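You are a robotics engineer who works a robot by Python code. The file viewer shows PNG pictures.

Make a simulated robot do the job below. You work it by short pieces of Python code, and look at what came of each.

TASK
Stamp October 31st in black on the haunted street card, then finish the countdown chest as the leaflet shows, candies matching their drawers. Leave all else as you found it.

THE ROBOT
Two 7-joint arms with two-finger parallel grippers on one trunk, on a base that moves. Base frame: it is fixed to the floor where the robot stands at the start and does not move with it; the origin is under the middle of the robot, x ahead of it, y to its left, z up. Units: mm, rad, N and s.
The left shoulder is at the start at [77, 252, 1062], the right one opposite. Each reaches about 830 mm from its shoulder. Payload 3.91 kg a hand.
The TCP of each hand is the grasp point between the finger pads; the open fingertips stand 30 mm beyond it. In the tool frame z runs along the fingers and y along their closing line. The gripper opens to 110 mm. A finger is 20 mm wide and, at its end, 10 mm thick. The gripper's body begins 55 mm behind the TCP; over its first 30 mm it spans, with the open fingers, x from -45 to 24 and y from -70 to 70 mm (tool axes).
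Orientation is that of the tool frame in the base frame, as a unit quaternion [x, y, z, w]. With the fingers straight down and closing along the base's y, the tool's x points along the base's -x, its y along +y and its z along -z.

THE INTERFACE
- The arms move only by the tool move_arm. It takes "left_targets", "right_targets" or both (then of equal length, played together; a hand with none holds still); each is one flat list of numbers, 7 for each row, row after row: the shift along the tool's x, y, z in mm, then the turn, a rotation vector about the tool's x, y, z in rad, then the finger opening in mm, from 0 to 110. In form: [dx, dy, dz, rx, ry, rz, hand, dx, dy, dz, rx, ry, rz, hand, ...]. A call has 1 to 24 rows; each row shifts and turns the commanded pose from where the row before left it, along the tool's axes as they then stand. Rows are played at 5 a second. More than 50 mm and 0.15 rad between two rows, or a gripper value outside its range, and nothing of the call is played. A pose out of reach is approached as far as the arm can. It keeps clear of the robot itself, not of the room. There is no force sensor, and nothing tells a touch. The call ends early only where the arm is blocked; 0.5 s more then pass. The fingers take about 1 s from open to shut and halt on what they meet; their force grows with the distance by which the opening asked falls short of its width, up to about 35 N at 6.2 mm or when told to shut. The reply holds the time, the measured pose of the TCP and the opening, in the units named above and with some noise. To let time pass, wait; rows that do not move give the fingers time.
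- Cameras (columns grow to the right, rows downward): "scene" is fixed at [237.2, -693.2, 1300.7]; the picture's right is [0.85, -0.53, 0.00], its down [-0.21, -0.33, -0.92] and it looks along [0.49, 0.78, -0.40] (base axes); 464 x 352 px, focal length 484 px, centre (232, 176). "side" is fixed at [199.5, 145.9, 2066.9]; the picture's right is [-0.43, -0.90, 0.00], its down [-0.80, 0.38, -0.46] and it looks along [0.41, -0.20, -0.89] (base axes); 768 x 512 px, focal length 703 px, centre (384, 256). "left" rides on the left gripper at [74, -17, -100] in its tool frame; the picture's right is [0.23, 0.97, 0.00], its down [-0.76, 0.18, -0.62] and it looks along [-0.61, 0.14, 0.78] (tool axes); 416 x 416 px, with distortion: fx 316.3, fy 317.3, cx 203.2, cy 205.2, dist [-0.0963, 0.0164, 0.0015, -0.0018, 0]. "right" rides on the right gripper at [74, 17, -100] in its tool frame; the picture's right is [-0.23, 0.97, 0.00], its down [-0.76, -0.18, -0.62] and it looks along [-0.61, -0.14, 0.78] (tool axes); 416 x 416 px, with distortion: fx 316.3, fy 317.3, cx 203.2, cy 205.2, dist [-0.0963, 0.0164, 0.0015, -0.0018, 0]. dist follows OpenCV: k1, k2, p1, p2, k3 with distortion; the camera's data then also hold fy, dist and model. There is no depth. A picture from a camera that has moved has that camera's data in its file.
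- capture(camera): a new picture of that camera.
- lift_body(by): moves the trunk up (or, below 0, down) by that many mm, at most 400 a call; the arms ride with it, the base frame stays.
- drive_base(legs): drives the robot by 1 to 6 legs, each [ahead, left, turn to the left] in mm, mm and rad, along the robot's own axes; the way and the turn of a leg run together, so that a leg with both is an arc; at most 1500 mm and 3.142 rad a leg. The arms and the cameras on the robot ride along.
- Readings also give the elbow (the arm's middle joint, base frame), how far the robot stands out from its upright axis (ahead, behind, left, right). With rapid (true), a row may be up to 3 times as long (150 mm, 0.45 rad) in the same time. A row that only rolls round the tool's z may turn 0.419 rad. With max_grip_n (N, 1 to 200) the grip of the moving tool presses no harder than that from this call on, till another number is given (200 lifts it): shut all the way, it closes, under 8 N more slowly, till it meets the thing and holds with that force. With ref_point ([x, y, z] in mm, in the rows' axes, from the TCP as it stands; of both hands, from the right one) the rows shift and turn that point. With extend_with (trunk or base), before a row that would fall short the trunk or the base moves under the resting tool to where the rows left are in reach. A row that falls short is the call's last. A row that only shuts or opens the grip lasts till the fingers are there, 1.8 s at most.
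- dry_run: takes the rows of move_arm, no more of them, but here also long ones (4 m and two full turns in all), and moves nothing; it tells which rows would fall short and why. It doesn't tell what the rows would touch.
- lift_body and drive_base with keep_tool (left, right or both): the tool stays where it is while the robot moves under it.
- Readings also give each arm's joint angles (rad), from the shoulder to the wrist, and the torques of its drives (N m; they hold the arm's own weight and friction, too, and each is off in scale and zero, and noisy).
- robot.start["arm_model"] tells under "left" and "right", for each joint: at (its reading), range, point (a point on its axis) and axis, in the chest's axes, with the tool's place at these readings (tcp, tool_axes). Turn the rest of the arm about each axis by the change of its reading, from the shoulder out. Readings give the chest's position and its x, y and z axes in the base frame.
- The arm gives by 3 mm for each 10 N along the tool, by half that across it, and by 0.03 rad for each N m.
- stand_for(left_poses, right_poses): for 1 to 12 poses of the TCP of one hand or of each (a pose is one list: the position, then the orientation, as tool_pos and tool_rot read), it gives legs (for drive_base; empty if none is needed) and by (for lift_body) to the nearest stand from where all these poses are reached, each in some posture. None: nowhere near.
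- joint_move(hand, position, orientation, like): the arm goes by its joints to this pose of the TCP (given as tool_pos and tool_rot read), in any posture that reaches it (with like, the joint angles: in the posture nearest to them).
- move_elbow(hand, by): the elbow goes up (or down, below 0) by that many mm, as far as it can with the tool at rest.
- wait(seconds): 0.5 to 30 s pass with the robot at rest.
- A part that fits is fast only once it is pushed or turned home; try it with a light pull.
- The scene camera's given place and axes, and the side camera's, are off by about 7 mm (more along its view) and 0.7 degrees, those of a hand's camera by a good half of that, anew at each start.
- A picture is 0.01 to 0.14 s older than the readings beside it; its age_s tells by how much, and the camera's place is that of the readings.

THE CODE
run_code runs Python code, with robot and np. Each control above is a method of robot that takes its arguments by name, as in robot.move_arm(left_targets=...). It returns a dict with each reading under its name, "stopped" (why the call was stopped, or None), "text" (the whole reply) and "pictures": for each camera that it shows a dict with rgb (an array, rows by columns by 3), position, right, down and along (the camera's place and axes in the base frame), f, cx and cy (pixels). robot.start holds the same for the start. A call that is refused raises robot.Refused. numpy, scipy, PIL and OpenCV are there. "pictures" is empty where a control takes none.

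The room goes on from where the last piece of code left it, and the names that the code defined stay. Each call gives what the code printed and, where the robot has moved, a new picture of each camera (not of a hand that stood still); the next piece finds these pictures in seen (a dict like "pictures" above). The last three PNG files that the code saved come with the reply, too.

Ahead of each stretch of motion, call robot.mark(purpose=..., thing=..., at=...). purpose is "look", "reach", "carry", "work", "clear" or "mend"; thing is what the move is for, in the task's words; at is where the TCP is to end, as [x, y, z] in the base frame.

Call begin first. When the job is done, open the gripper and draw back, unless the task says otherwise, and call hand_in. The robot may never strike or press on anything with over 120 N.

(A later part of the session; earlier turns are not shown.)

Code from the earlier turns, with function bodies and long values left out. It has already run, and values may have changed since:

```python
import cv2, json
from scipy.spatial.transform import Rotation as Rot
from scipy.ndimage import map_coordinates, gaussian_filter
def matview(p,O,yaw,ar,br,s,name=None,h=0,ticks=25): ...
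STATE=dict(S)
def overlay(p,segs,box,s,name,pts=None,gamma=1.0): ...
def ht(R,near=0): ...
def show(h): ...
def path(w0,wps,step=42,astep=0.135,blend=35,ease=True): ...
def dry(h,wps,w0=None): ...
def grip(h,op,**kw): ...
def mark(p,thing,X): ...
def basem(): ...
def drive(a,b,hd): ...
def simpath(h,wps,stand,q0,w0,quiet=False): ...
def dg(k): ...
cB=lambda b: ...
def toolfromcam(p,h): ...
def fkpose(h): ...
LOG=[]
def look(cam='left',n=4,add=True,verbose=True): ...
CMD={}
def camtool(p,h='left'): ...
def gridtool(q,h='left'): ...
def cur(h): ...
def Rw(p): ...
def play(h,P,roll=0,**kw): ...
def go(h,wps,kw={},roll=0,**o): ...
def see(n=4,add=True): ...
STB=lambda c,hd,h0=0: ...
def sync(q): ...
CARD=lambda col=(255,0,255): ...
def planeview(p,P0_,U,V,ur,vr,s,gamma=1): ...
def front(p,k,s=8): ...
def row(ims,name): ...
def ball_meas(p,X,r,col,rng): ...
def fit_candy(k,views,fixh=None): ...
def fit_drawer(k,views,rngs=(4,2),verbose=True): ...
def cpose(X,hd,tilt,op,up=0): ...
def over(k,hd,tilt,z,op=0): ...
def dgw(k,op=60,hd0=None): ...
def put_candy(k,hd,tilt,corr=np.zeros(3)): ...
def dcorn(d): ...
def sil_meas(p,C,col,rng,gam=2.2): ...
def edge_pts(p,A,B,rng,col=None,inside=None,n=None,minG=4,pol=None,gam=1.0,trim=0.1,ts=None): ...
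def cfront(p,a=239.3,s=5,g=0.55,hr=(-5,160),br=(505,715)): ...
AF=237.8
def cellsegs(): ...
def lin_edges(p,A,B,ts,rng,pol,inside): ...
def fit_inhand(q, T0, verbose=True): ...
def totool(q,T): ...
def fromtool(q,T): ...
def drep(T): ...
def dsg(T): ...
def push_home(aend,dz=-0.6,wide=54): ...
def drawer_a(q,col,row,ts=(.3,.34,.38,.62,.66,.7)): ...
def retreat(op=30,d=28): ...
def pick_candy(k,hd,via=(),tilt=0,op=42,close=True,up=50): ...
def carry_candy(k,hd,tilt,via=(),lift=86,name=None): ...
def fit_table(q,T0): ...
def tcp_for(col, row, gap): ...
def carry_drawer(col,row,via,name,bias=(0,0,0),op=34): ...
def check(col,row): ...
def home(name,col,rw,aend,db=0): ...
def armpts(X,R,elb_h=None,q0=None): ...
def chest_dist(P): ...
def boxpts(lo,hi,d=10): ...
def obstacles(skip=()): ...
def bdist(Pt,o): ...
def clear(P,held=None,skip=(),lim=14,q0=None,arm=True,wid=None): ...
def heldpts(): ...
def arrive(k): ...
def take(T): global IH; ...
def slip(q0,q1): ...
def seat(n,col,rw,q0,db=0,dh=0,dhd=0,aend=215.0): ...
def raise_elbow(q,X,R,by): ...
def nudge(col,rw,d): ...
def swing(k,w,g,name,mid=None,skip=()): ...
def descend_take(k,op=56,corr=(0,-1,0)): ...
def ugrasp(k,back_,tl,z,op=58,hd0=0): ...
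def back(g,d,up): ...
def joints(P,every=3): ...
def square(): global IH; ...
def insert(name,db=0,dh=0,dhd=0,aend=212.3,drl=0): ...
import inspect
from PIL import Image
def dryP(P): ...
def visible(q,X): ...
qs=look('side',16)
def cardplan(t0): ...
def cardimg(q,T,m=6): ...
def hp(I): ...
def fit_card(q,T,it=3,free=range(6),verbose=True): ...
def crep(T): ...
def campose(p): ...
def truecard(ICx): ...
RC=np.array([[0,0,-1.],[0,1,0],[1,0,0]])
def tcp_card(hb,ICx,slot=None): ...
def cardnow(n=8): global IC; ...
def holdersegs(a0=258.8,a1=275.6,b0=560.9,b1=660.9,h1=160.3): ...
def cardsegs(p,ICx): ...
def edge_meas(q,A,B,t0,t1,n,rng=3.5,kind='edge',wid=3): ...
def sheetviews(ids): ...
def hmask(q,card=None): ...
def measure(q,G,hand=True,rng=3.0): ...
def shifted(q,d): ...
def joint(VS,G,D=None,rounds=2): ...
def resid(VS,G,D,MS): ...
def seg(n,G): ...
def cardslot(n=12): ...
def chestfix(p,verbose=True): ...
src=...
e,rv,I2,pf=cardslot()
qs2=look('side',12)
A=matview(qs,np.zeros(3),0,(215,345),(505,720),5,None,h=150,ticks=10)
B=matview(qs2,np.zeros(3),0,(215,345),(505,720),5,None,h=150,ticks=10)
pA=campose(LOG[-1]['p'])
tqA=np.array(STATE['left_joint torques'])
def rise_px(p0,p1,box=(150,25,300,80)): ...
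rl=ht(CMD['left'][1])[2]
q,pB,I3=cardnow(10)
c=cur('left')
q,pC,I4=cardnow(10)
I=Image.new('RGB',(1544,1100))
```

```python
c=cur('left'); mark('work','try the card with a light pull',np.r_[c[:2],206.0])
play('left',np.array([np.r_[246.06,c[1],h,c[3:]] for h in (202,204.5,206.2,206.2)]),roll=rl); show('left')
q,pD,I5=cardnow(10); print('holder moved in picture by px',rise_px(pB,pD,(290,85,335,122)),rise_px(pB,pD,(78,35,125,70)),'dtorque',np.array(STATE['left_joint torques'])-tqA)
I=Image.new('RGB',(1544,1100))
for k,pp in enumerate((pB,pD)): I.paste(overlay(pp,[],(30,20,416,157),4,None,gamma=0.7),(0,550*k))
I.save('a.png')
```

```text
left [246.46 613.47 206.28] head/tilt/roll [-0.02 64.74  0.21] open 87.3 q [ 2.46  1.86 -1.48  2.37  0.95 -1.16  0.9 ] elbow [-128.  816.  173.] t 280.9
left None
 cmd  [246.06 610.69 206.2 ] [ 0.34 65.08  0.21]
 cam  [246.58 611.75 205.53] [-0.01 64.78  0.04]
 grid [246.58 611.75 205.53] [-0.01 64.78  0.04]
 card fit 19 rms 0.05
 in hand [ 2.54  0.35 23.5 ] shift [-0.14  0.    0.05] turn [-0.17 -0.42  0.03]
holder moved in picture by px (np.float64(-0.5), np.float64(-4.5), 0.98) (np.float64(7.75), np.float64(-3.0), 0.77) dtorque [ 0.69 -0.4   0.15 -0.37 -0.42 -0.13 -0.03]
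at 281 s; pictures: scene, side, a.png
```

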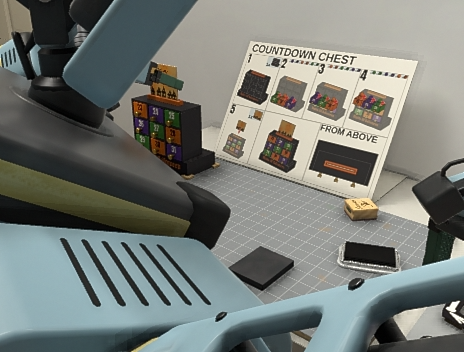

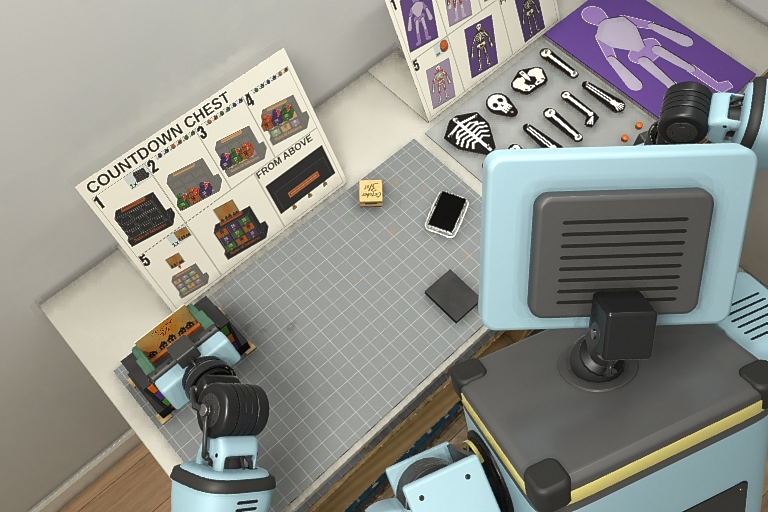

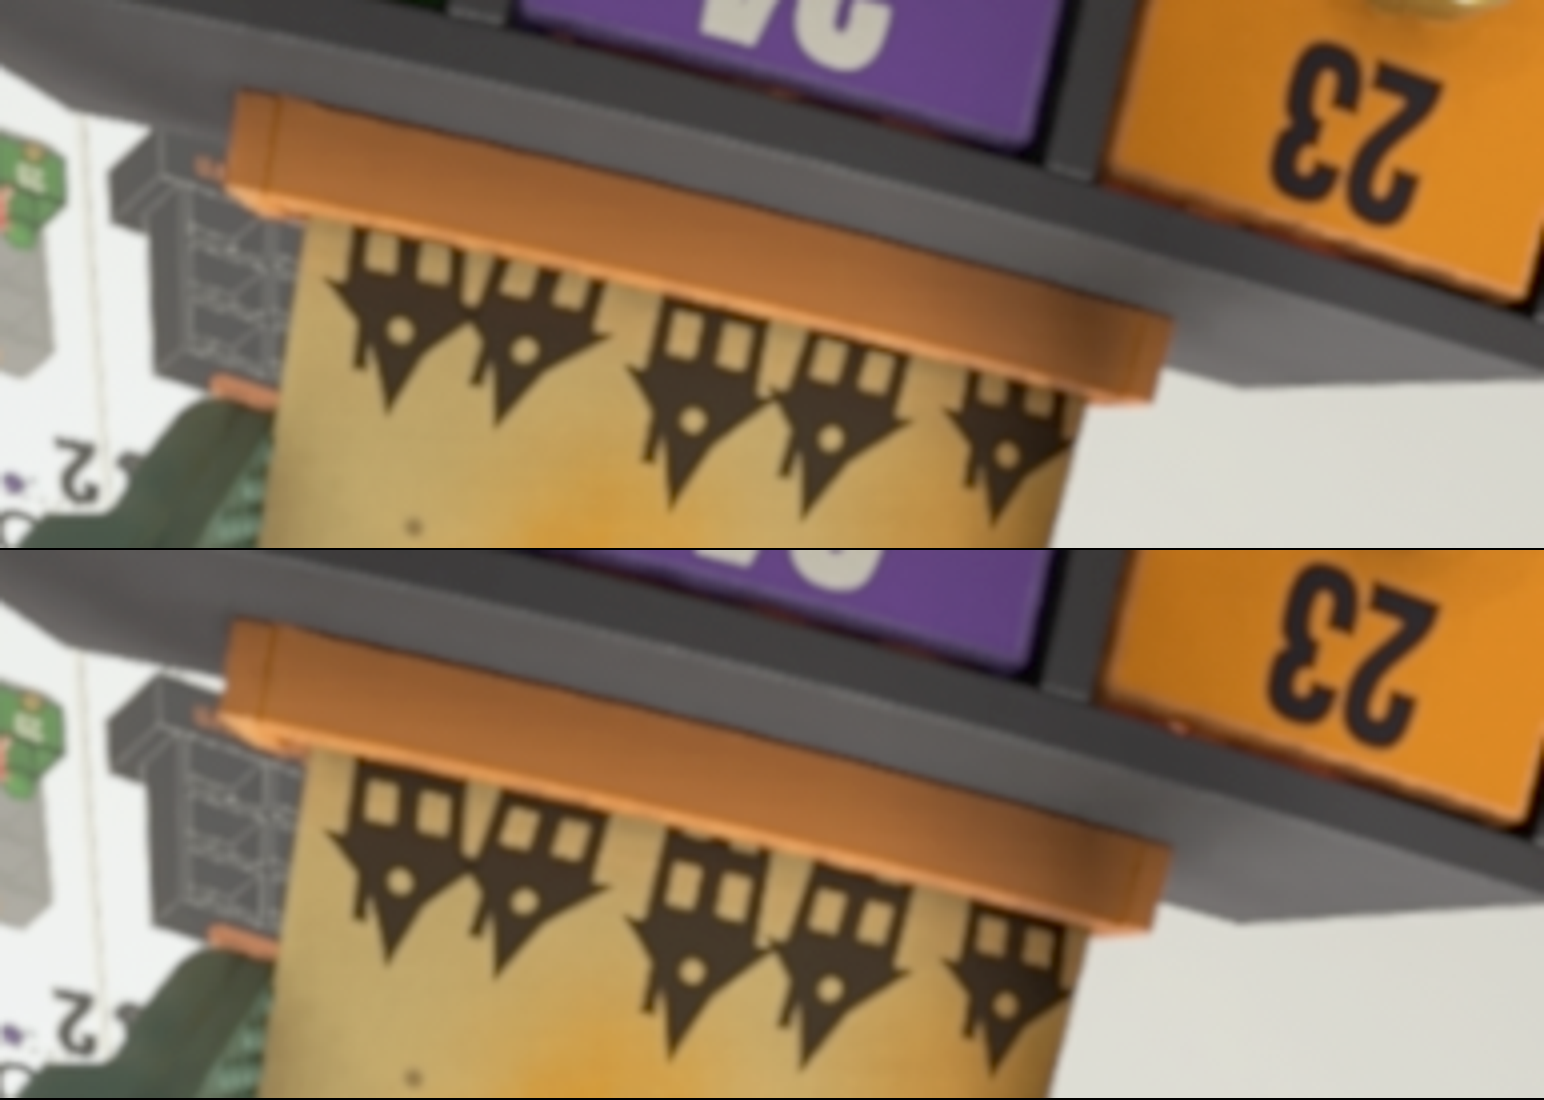

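```python
ims=[]
for nm,pp,II in (('A',pA,I2),('B',pB,I3),('C',pC,I4),('D',pD,I5)):
    T=fromtool(pp,truecard(II)); s=20
    im=np.array(planeview(pp,T[0],-T[1][:,1],T[1][:,0],(-36,36),(-48,-22),s)).astype(float)
    out=[]
    for u0,u1 in ((0,400),(500,900),(1000,1400)):
        pr=gaussian_filter(im[:,u0:u1,0].mean(1),3); g=np.gradient(pr); xs=-22-(np.arange(len(pr))+0.5)/s
        m1=(xs<-28)&(xs>-36.5); k=np.where(m1)[0][np.argmin(g[m1])]; m2=(xs<xs[k]-7.5)&(xs>xs[k]-11); k2=np.where(m2)[0][np.argmin(g[m2])]
        X1=T[0]+T[1]@[xs[k],0,0]; sl=(pp['position'][2]-X1[2])/(X1[0]-pp['position'][0])
        out.append((round(xs[k],2),round(xs[k2],2),round(159.95-7.3*sl-(xs[k]+40),2)))
    print(nm,out); ims.append(im[::2,::2])
Image.fromarray(np.vstack(ims).astype(np.uint8)).save('a.png')
```

```text
A [(np.float64(-32.67), np.float64(-41.88), np.float64(151.62)), (np.float64(-32.52), np.float64(-41.78), np.float64(151.48)), (np.float64(-32.38), np.float64(-41.58), np.float64(151.34))]
B [(np.float64(-31.52), np.float64(-40.67), np.float64(150.59)), (np.float64(-31.48), np.float64(-40.72), np.float64(150.54)), (np.float64(-31.48), np.float64(-40.67), np.float64(150.54))]
C [(np.float64(-31.32), np.float64(-40.52), np.float64(150.48)), (np.float64(-31.32), np.float64(-40.52), np.float64(150.48)), (np.float64(-31.32), np.float64(-40.52), np.float64(150.48))]
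D [(np.float64(-33.83), np.float64(-43.02), np.float64(152.7)), (np.float64(-33.78), np.float64(-43.02), np.float64(152.66)), (np.float64(-33.72), np.float64(-42.98), np.float64(152.61))]
at 281 s; pictures: a.png
```

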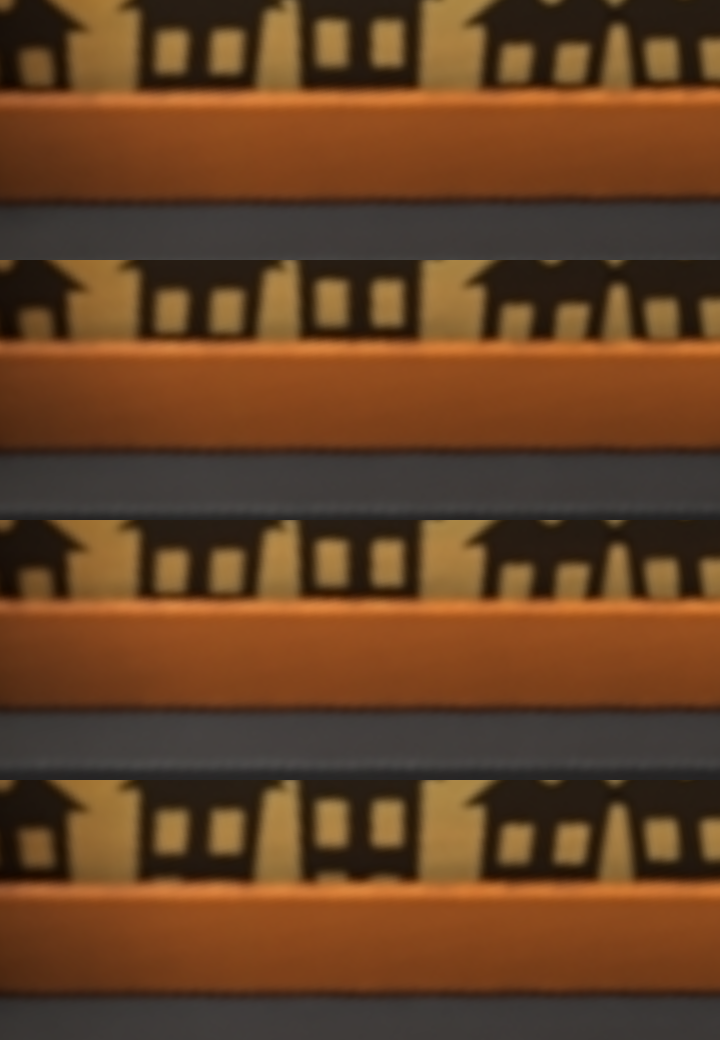

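```python
c=cur('left'); mark('work','lift the card clear to press it home again',c+[0,0,10.5,0,0,0])
play('left',np.array([c+[0,0,d,0,0,0] for d in (3,7,10.5)]),roll=rl); show('left')
e,rv,I6,pf=cardslot()
```

```text
left [247.4  612.13 216.18] head/tilt/roll [-0.02 64.99  0.17] open 87.3 q [ 2.47  1.85 -1.45  2.35  0.97 -1.19  0.89] elbow [-126.  813.  175.] t 281.8
left None
 cmd  [246.06 610.69 216.7 ] [ 0.34 65.08  0.21]
 cam  [248.35 612.46 217.78] [ 0.13 65.03  0.12]
 grid [248.35 612.46 217.78] [ 0.13 65.03  0.12]
 card fit 19 rms 0.05
 in hand [ 2.56  0.35 23.46] shift [-0.12  0.01  0.01] turn [-0.17 -0.15  0.03]
 chest fix (np.int64(55), array([-1.68, -0.71, -1.43, -0.12,  0.38, -0.04]))
 bottom edge off the slot mouth [0.17 1.52 3.17] rot [0.11 0.27 0.07] torques [ 4.15 -3.5   4.24 -1.02 -0.92  0.8   0.2 ]
at 282 s; pictures: scene, left, side, a.png, b.png
```

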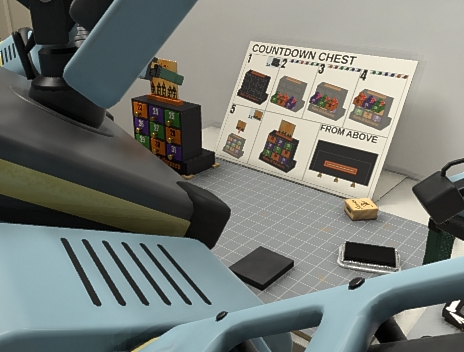

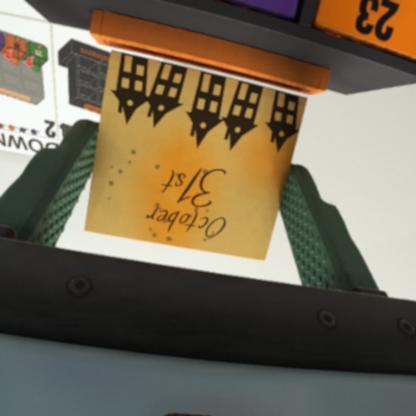

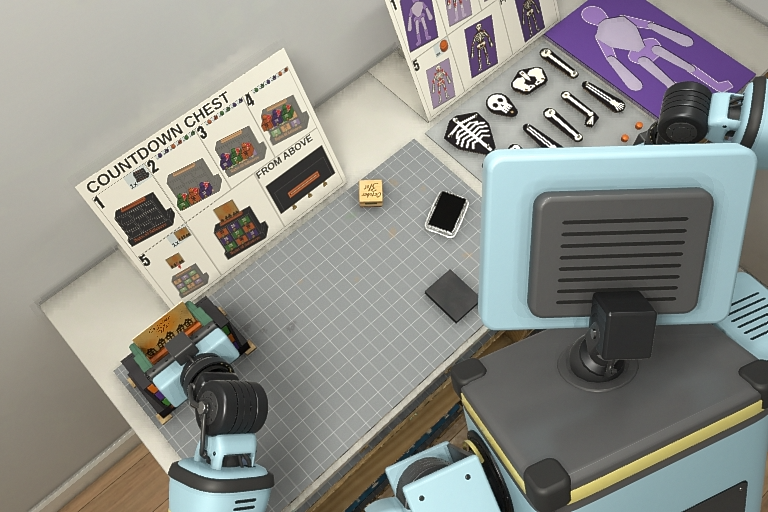

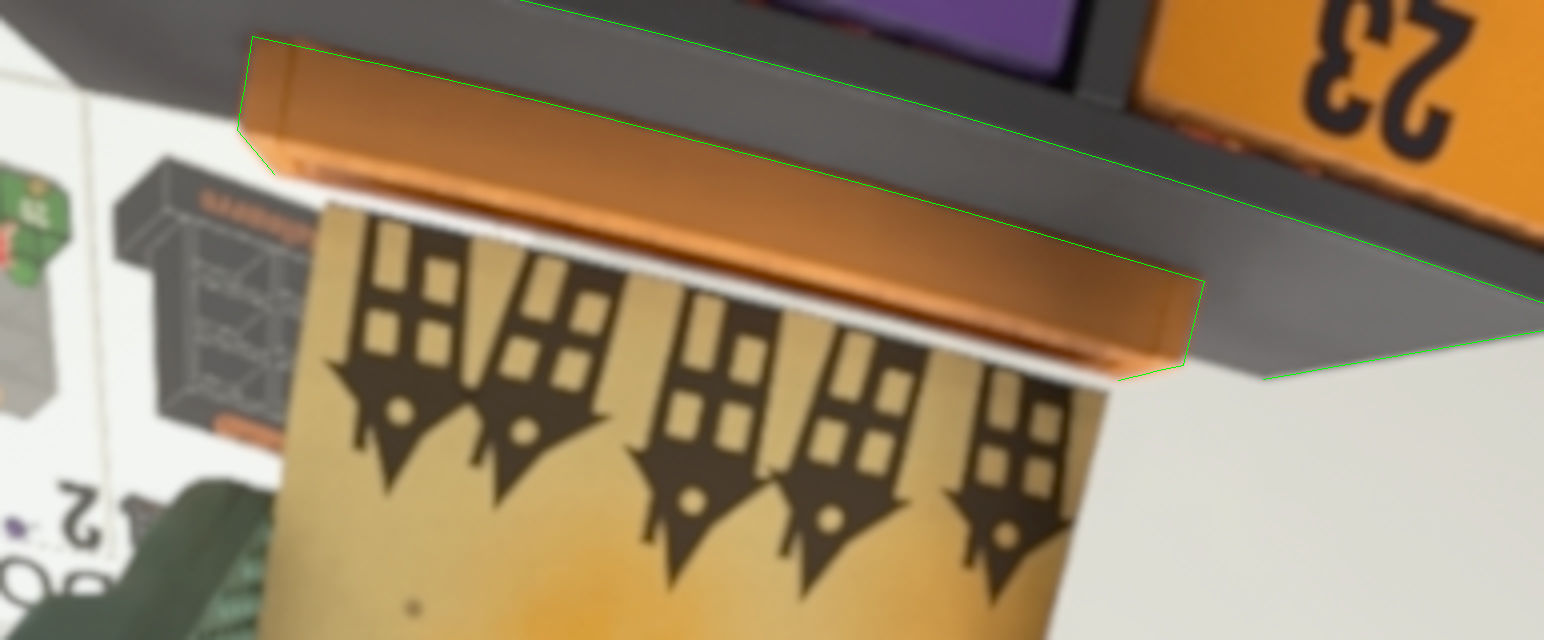

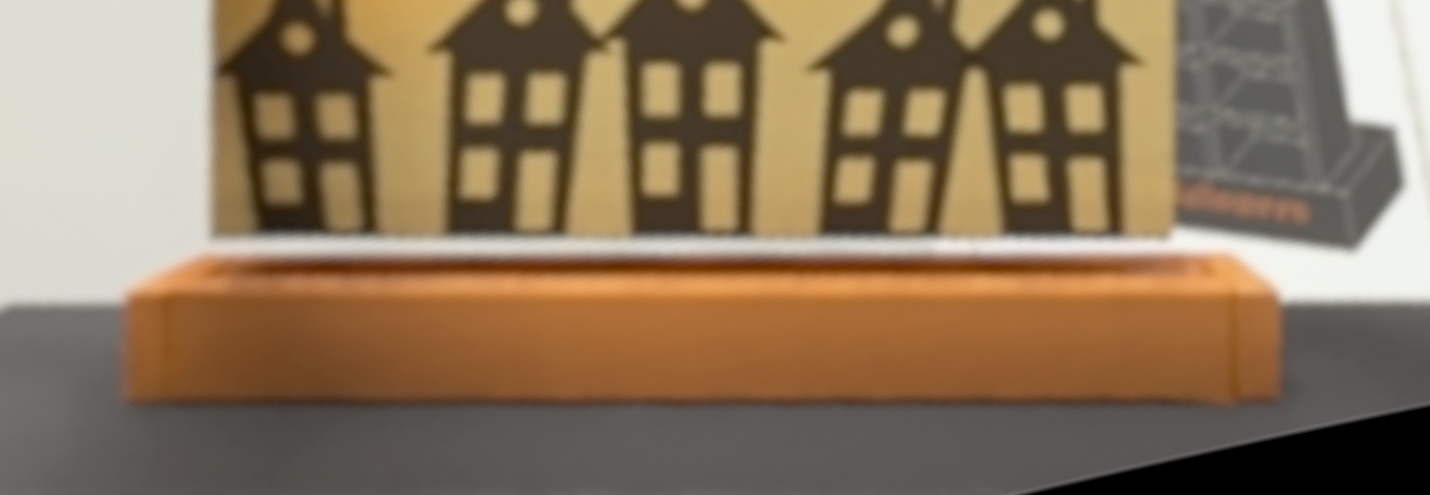

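```python
c=cur('left'); w=c+[-0.1,-1.3,0,0,0,0]; mark('work','press the card home in the slot',np.r_[w[:2],203.0])
rows=[np.r_[w[:2],h,w[3],w[4]-0.2*max(0,203.9-h),76] for h in (216,214,211,208,205,202.5,200,197.5,195,195)]
play('left',np.array(rows),roll=rl-0.1,max_grip_n=20); show('left')
def depth(pp,II):
    T=fromtool(pp,truecard(II)); s=20
    im=np.array(planeview(pp,T[0],-T[1][:,1],T[1][:,0],(-36,36),(-48,-22),s)).astype(float); out=[]
    for u0,u1 in ((0,400),(500,900),(1000,1400)):
        pr=gaussian_filter(im[:,u0:u1,0].mean(1),3); g=np.gradient(pr); xs=-22-(np.arange(len(pr))+0.5)/s
        m2=(xs<-37)&(xs>-46); k2=np.where(m2)[0][np.argmin(g[m2])]; out.append(round(float(xs[k2]),2))
    print(' holder foot line on the card',out,'(first press: -40.5 to -40.7)')
q,pE,I7=cardnow(10); depth(pE,I7); print('dtorque',np.array(STATE['left_joint torques'])-tqA)
I=Image.new('RGB',(1544,1100))
for k,pp in enumerate((pC,pE)): I.paste(overlay(pp,[],(30,20,416,157),4,None,gamma=0.7),(0,550*k))
I.save('a.png')
```

```text
left [246.14 612.1  202.78] head/tilt/roll [ 0.01 64.97  0.01] open 86.9 q [ 2.5   1.87 -1.53  2.37  0.92 -1.16  0.91] elbow [-130.  813.  172.] t 283.9
left None
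 cmd  [245.96 609.39 195.  ] [ 0.34 63.3   0.11]
 cam  [246.08 611.62 202.9 ] [ 0.11 65.06 -0.03]
 grid [246.08 611.62 202.9 ] [ 0.11 65.06 -0.03]
 card fit 19 rms 0.05
 in hand [ 2.56  0.36 23.45] shift [-0.12  0.01  0.01] turn [-0.2  -0.16  0.02]
 holder foot line on the card [-40.58, -40.62, -40.62] (first press: -40.5 to -40.7)
dtorque [-7.32  0.87 -7.51  1.72  2.97 -2.06  0.  ]
at 284 s; pictures: scene, left, side, a.png
```

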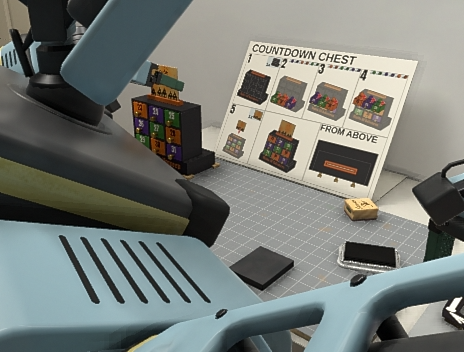

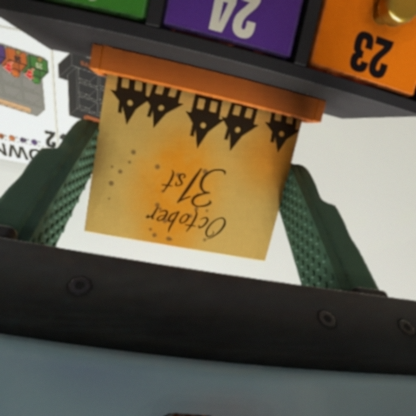

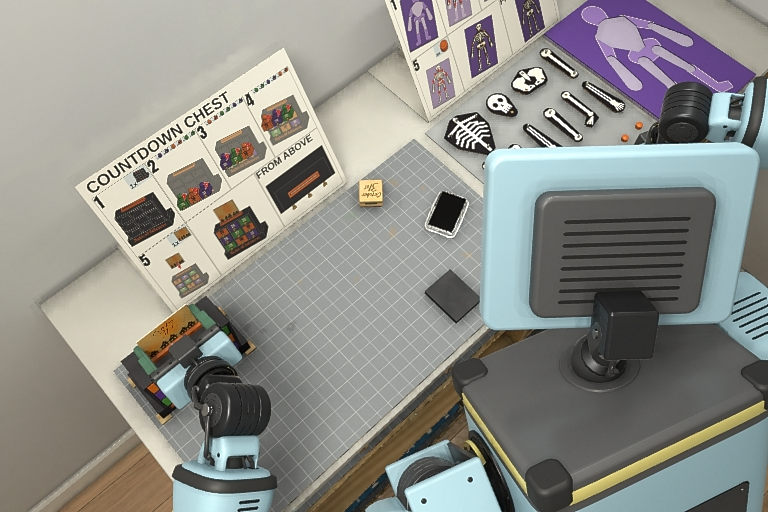

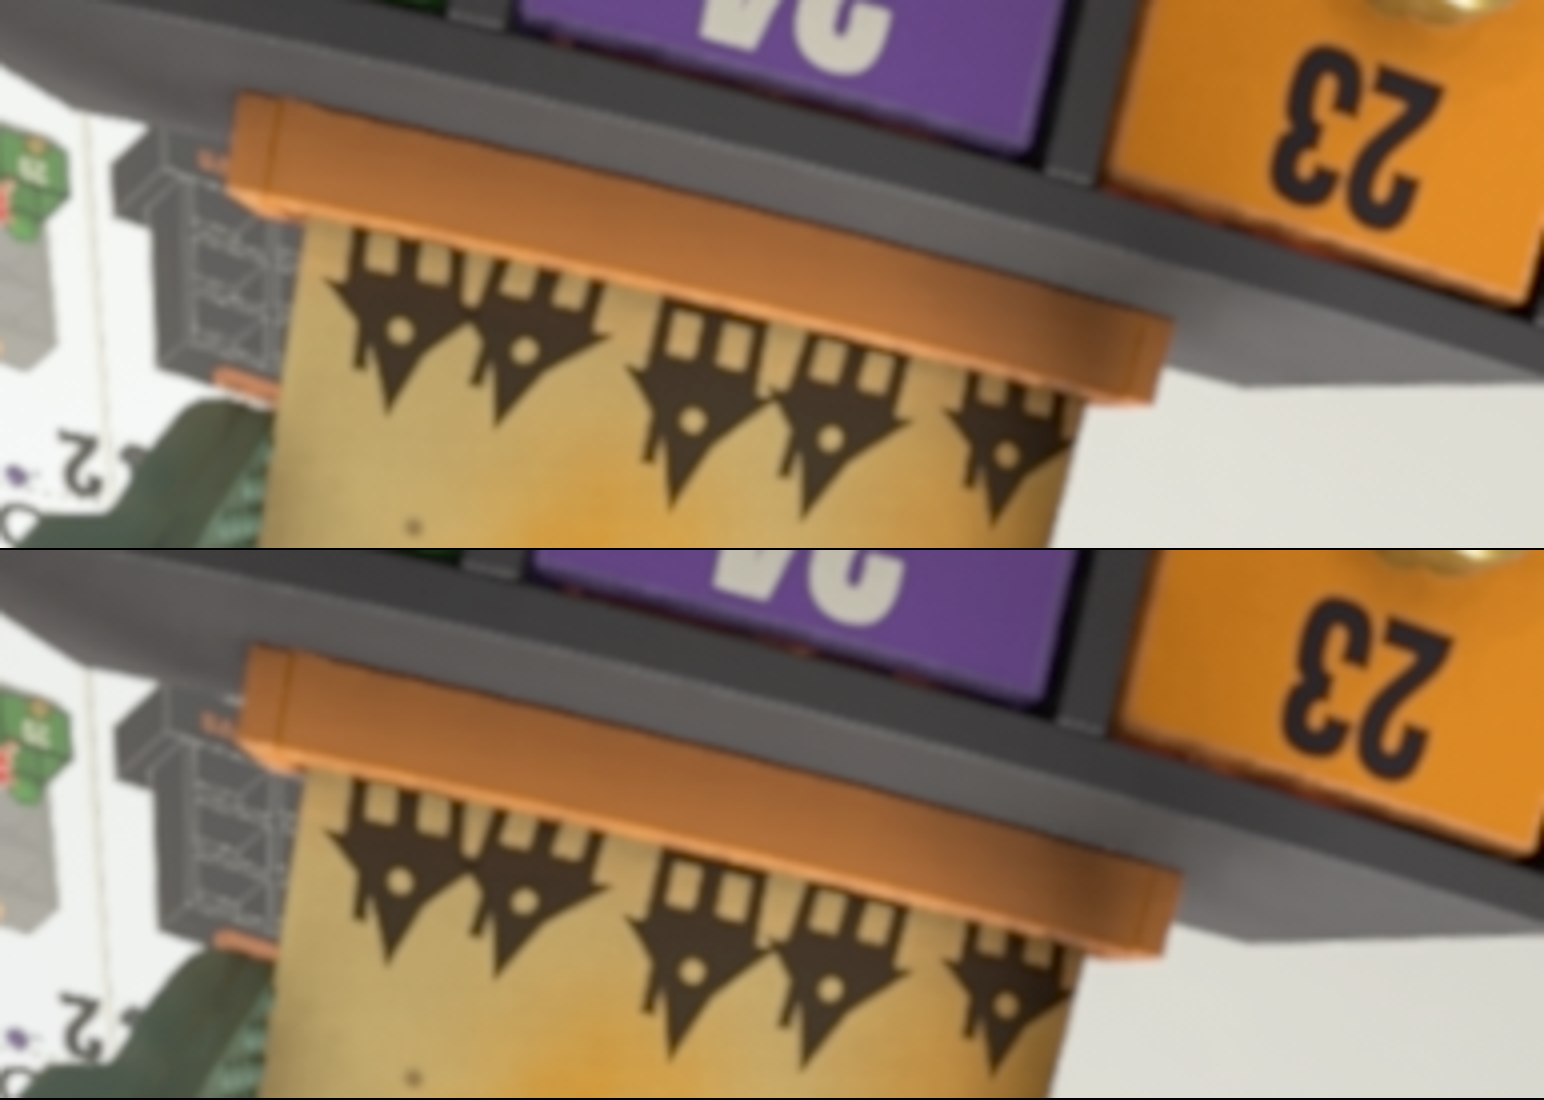

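```python
END=np.array([105,585,235,0,38,104])
mark('clear','haunted street card',END)
rows=[np.r_[w[:2],h,w[3],w[4]-0.2*max(0,203.9-h),76] for h in (198.5,201.5,203.4)]
play('left',np.array(rows),roll=rl-0.1); grip('left',104)
q=see(8,add=False); pF=campose(LOG[-1]['p']); T=fit_card(pF,fromtool(pF,I7)); I8=totool(pF,T)
print('card after release: shift',I8[0]-I7[0],'turn',np.degrees(Rot.from_matrix(I7[1].T@I8[1]).as_rotvec()))
c=cur('left'); Wb=[c+[-50,0,8,0,0,0],END]
P=path(c,Wb,blend=20); clear(P,skip=('card',),lim=25); joints(P); dryP(P)
```

```text
left [247.08 612.12 203.98] head/tilt/roll [-0.14 65.12 -0.04] open 104.2 q [ 2.5   1.87 -1.52  2.37  0.93 -1.16  0.91] elbow [-129.  813.  172.] t 285.3
left None
 cmd  [245.96 609.39 203.4 ] [ 0.34 64.98  0.11]
 cam  [247.54 612.07 203.15] [ 0.04 65.08 -0.02]
 grid [247.54 612.07 203.15] [ 0.04 65.08 -0.02]
 card fit 19 rms 0.04
card after release: shift [-0.07  0.09 -0.03] turn [0.05 0.08 0.01]
6 rows; close: [] ik err 2.8 margin 0.00 [ 2.61  1.75 -1.11  2.46  1.67 -1.87  0.97]
0 [225. 609. 207.   0.  65.] [ 2.51  1.91 -1.5   2.44  0.95 -1.2   0.92] err 0.0 joint 4
1 [188. 607. 214.   0.  62.] [ 2.54  1.96 -1.41  2.51  1.08 -1.31  0.89] err 2.8 joint 4
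2 [163. 601. 220.   0.  55.] [ 2.56  1.91 -1.31  2.51  1.27 -1.48  0.88] err 2.6 joint 4
3 [140. 594. 226.   0.  48.] [ 2.58  1.85 -1.21  2.5   1.44 -1.65  0.89] err 0.0 joint 4
4 [116. 588. 232.   0.  41.] [ 2.6   1.78 -1.14  2.48  1.6  -1.81  0.94] err 0.0 joint 4
5 [105. 585. 235.   0.  38.] [ 2.61  1.75 -1.11  2.46  1.67 -1.87  0.97] err 0.0 joint 4
6 rows: every row is in reach
at 285 s; pictures: scene, left, side
```

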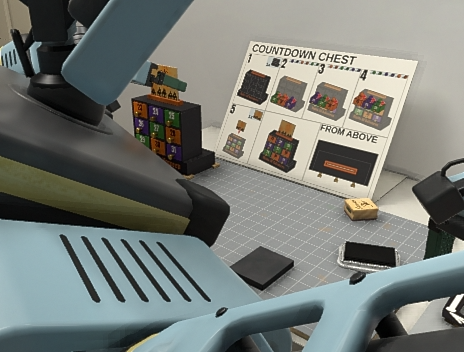

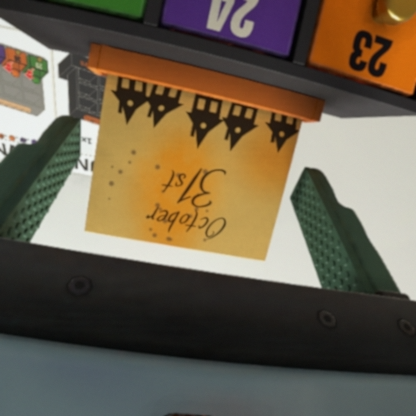

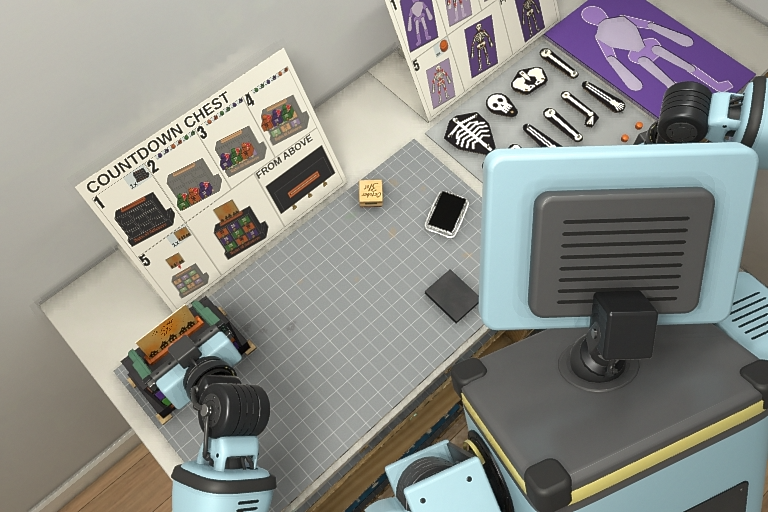

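```python
END=np.array([122,620,250,0,34,104]); mark('clear','haunted street card',END)
Wb=[c+[-34,0.5,19,0,-6,0],END]
P=path(c,Wb,blend=20); clear(P,skip=('card',),lim=25); joints(P)
play('left',P); show('left'); q=see(10,add=False)
Image.fromarray((255*(q['rgb']/255.)**0.7).astype(np.uint8)).crop((0,0,416,310)).rotate(180).resize((1456,1085),Image.BICUBIC).save('a.png')
cfront(q,a=AF,s=4.5,hr=(-5,250),g=0.6).save('b.png')
qc=look('scene',12); Image.fromarray(qc['rgb'].astype(np.uint8)).crop((100,40,464,310)).resize((1456,1080),Image.LANCZOS).save('c.png')
```

```text
6 rows; close: [] ik err 0.0 margin 0.07 [ 2.63  1.75 -1.13  2.3   1.67 -1.94  0.82]
5 [122. 620. 250.   0.  34.] [ 2.63  1.75 -1.13  2.3   1.67 -1.94  0.82] err 0.0 joint 6
left [122.67 620.95 250.88] head/tilt/roll [-0.21 34.13  0.05] open 104.2 q [ 2.52  1.75 -1.02  2.29  1.68 -1.92  0.81] elbow [-103.  808.  196.] t 287.0
left (21, np.float64(0.033), array([0.18, 0.03, 0.23]), array([-1.32, -1.39,  0.2 ]))
 cmd  [122. 620. 250.] [ 0. 34.  0.]
 cam  [123.94 619.25 251.43] [-0.23 34.18  0.03]
 grid [122.54 618.45 251.6 ] [-0.   34.14  0.21]
scene (218, np.float64(0.03), array([ 0.02,  0.  , -0.  ]), array([-0.01, -0.04, -0.08]))
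at 287 s; pictures: scene, left, side, a.png, b.png, c.png
```

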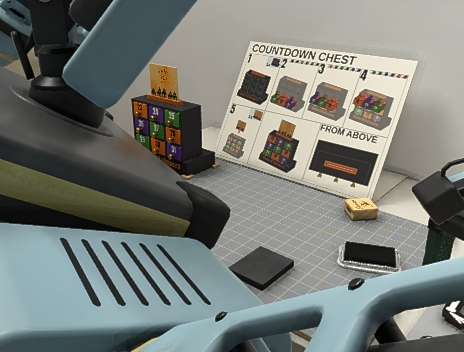

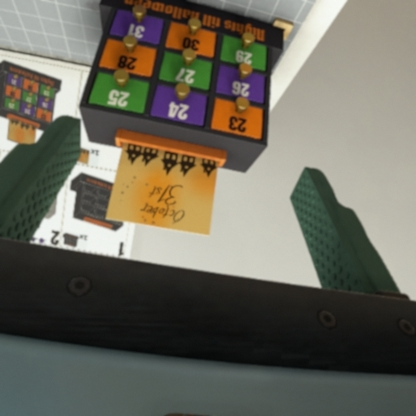

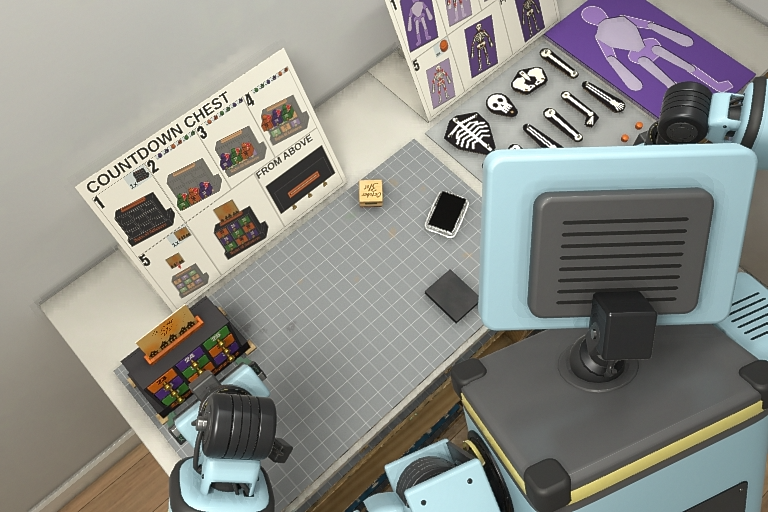

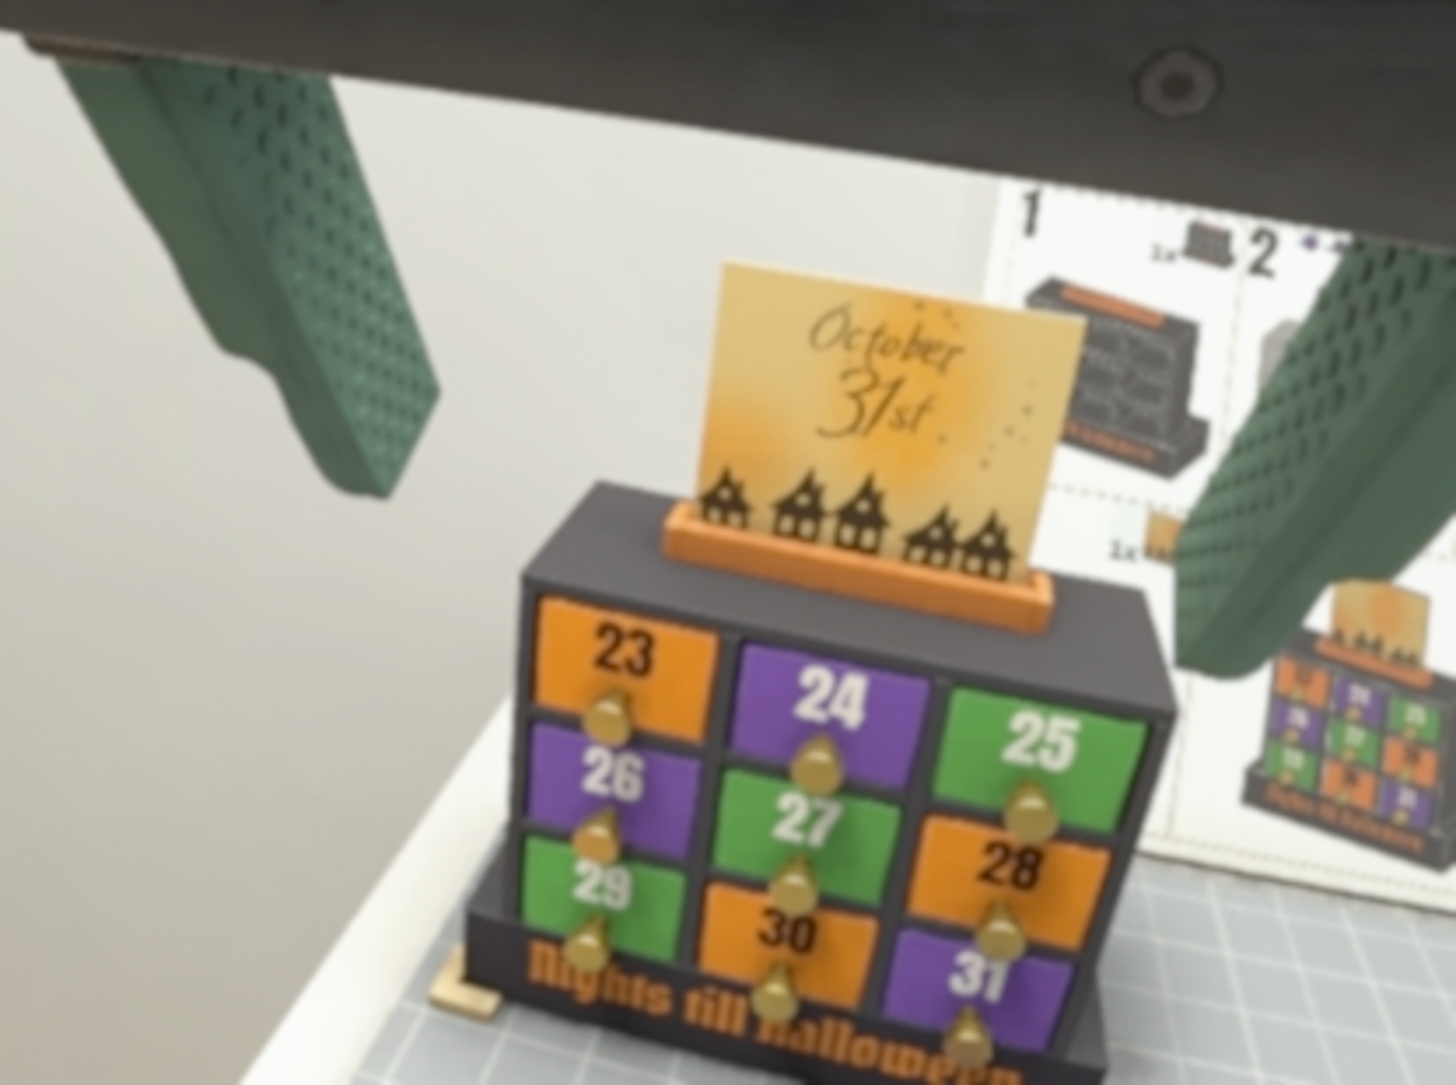

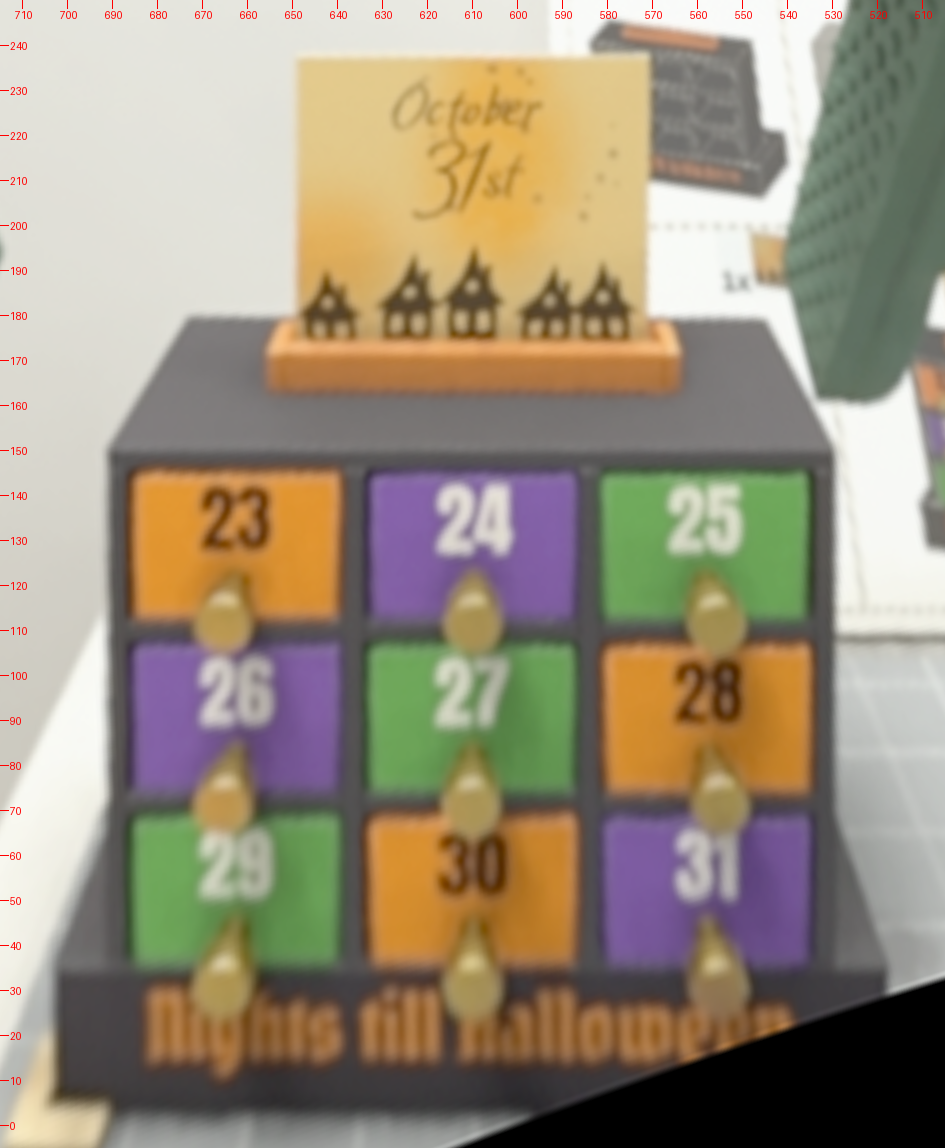

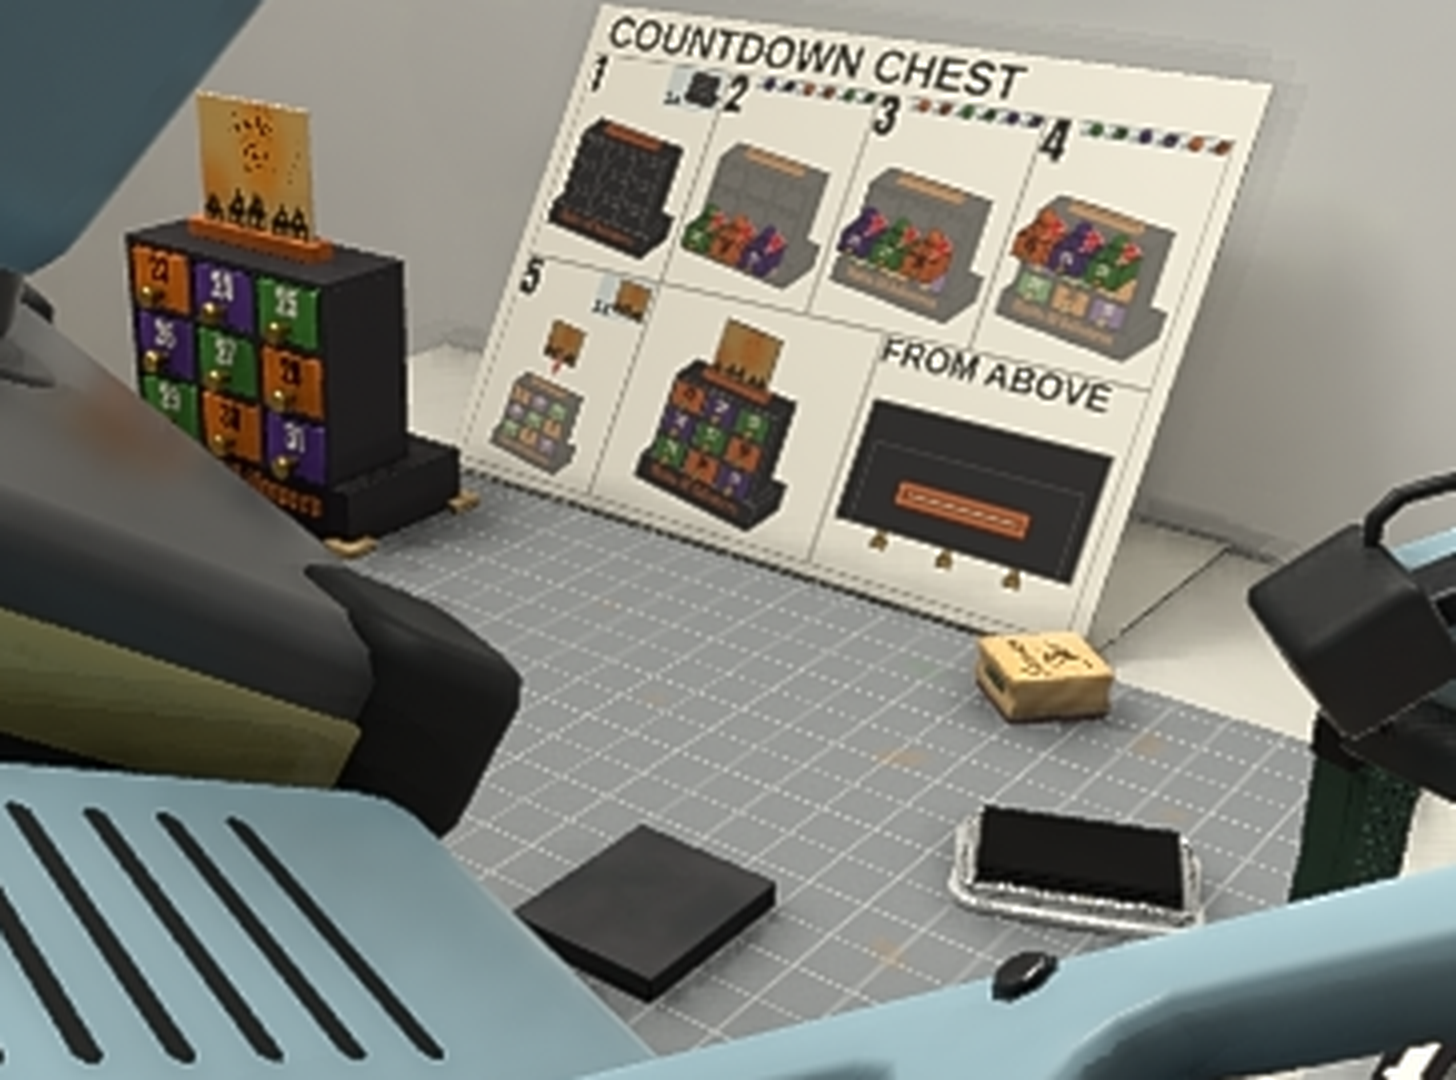

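```python
T=fit_card(q,(np.array([266.1,610.6,190.5]),RC)); print('card centre',T[0],'off upright',np.degrees(Rot.from_matrix(T[1]@RC.T).as_rotvec()))
qs3=look('side',8); s0=robot.start['pictures']['side']['rgb']
I=Image.new('RGB',(1440,1400))
for k,im in enumerate((s0,qs3['rgb'])): I.paste(Image.fromarray(np.asarray(im).astype(np.uint8)).crop((48,40,768,390)).resize((1440,700),Image.LANCZOS),(0,700*k))
I.save('a.png'); print(STATE['left_opening'],STATE['right_opening'])
```

```text
card fit 19 rms 0.06
card centre [266.33 610.56 190.95] off upright [ 0.18 -0.61  0.47]
side (504, np.float64(0.034), array([0.01, 0.03, 0.01]), array([ 0.44, -0.32,  0.59]))
104.2 110.0
at 287 s; pictures: a.png
```

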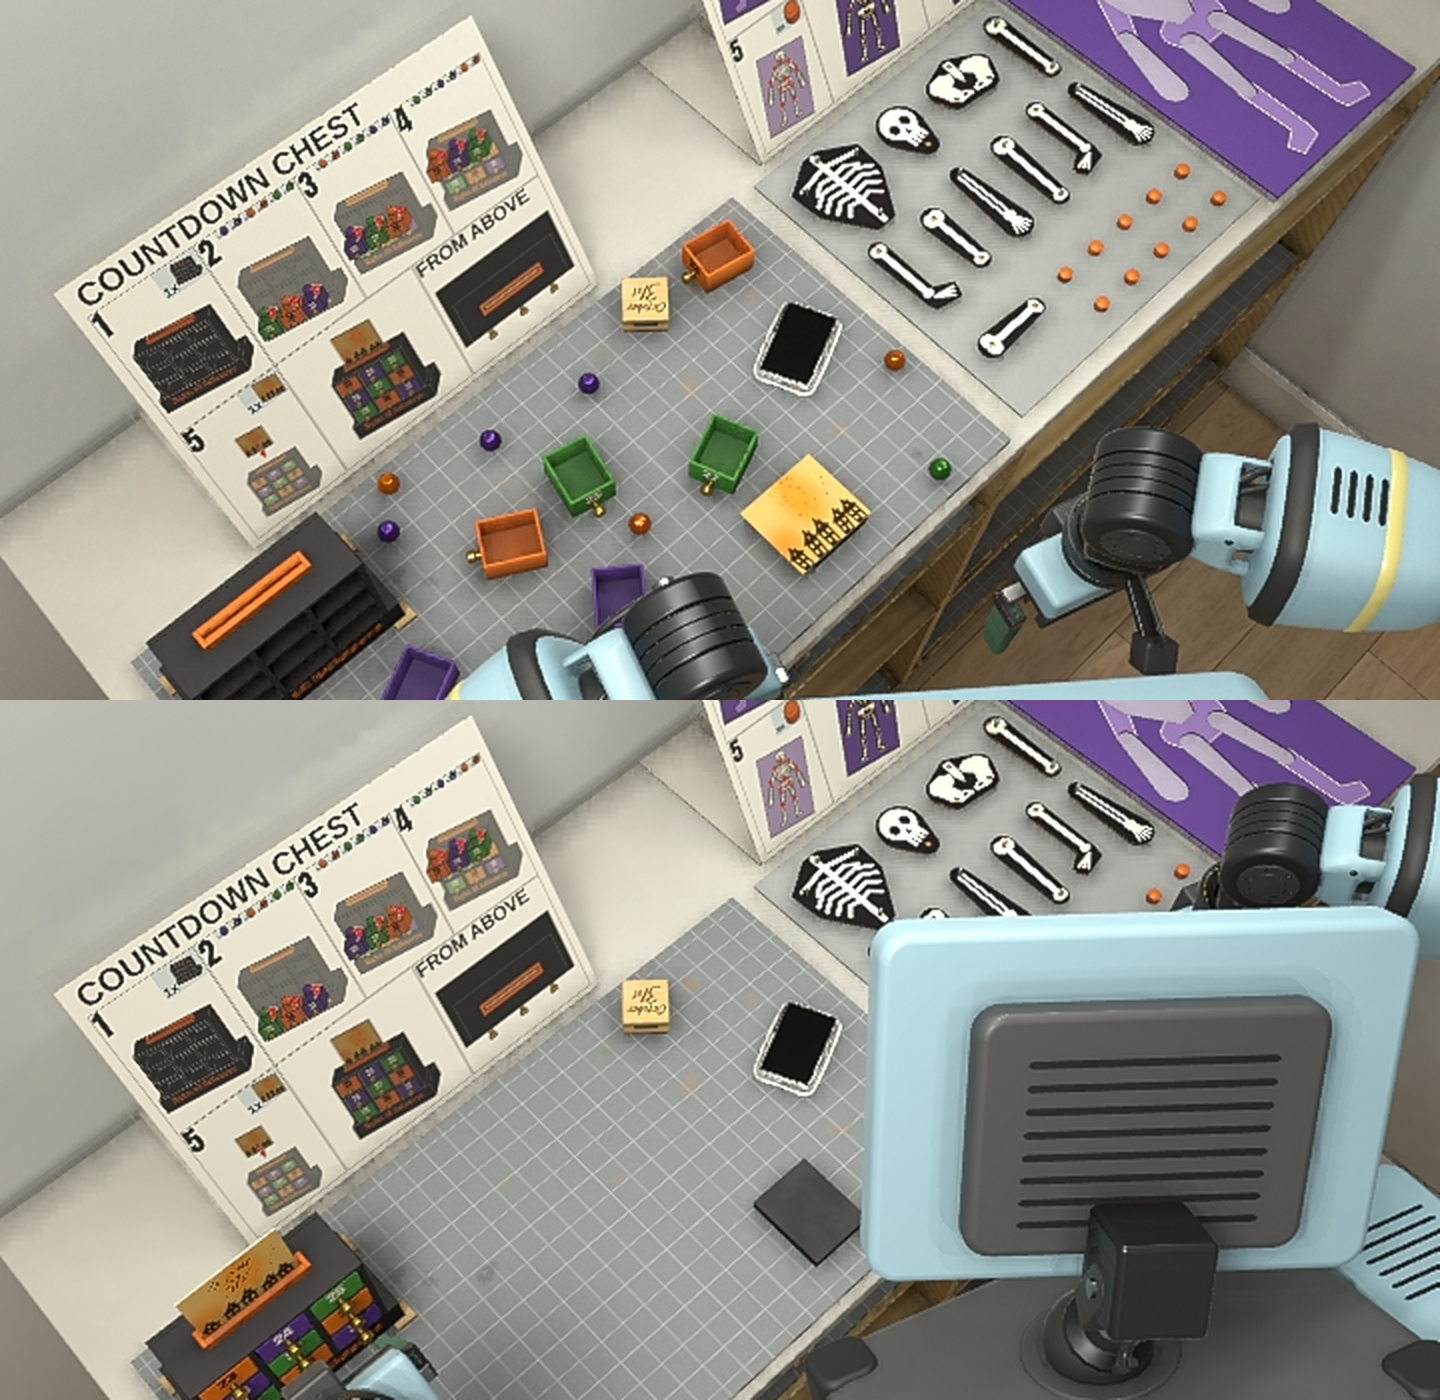

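Request:
hand_in()

```text
Handed in.
```

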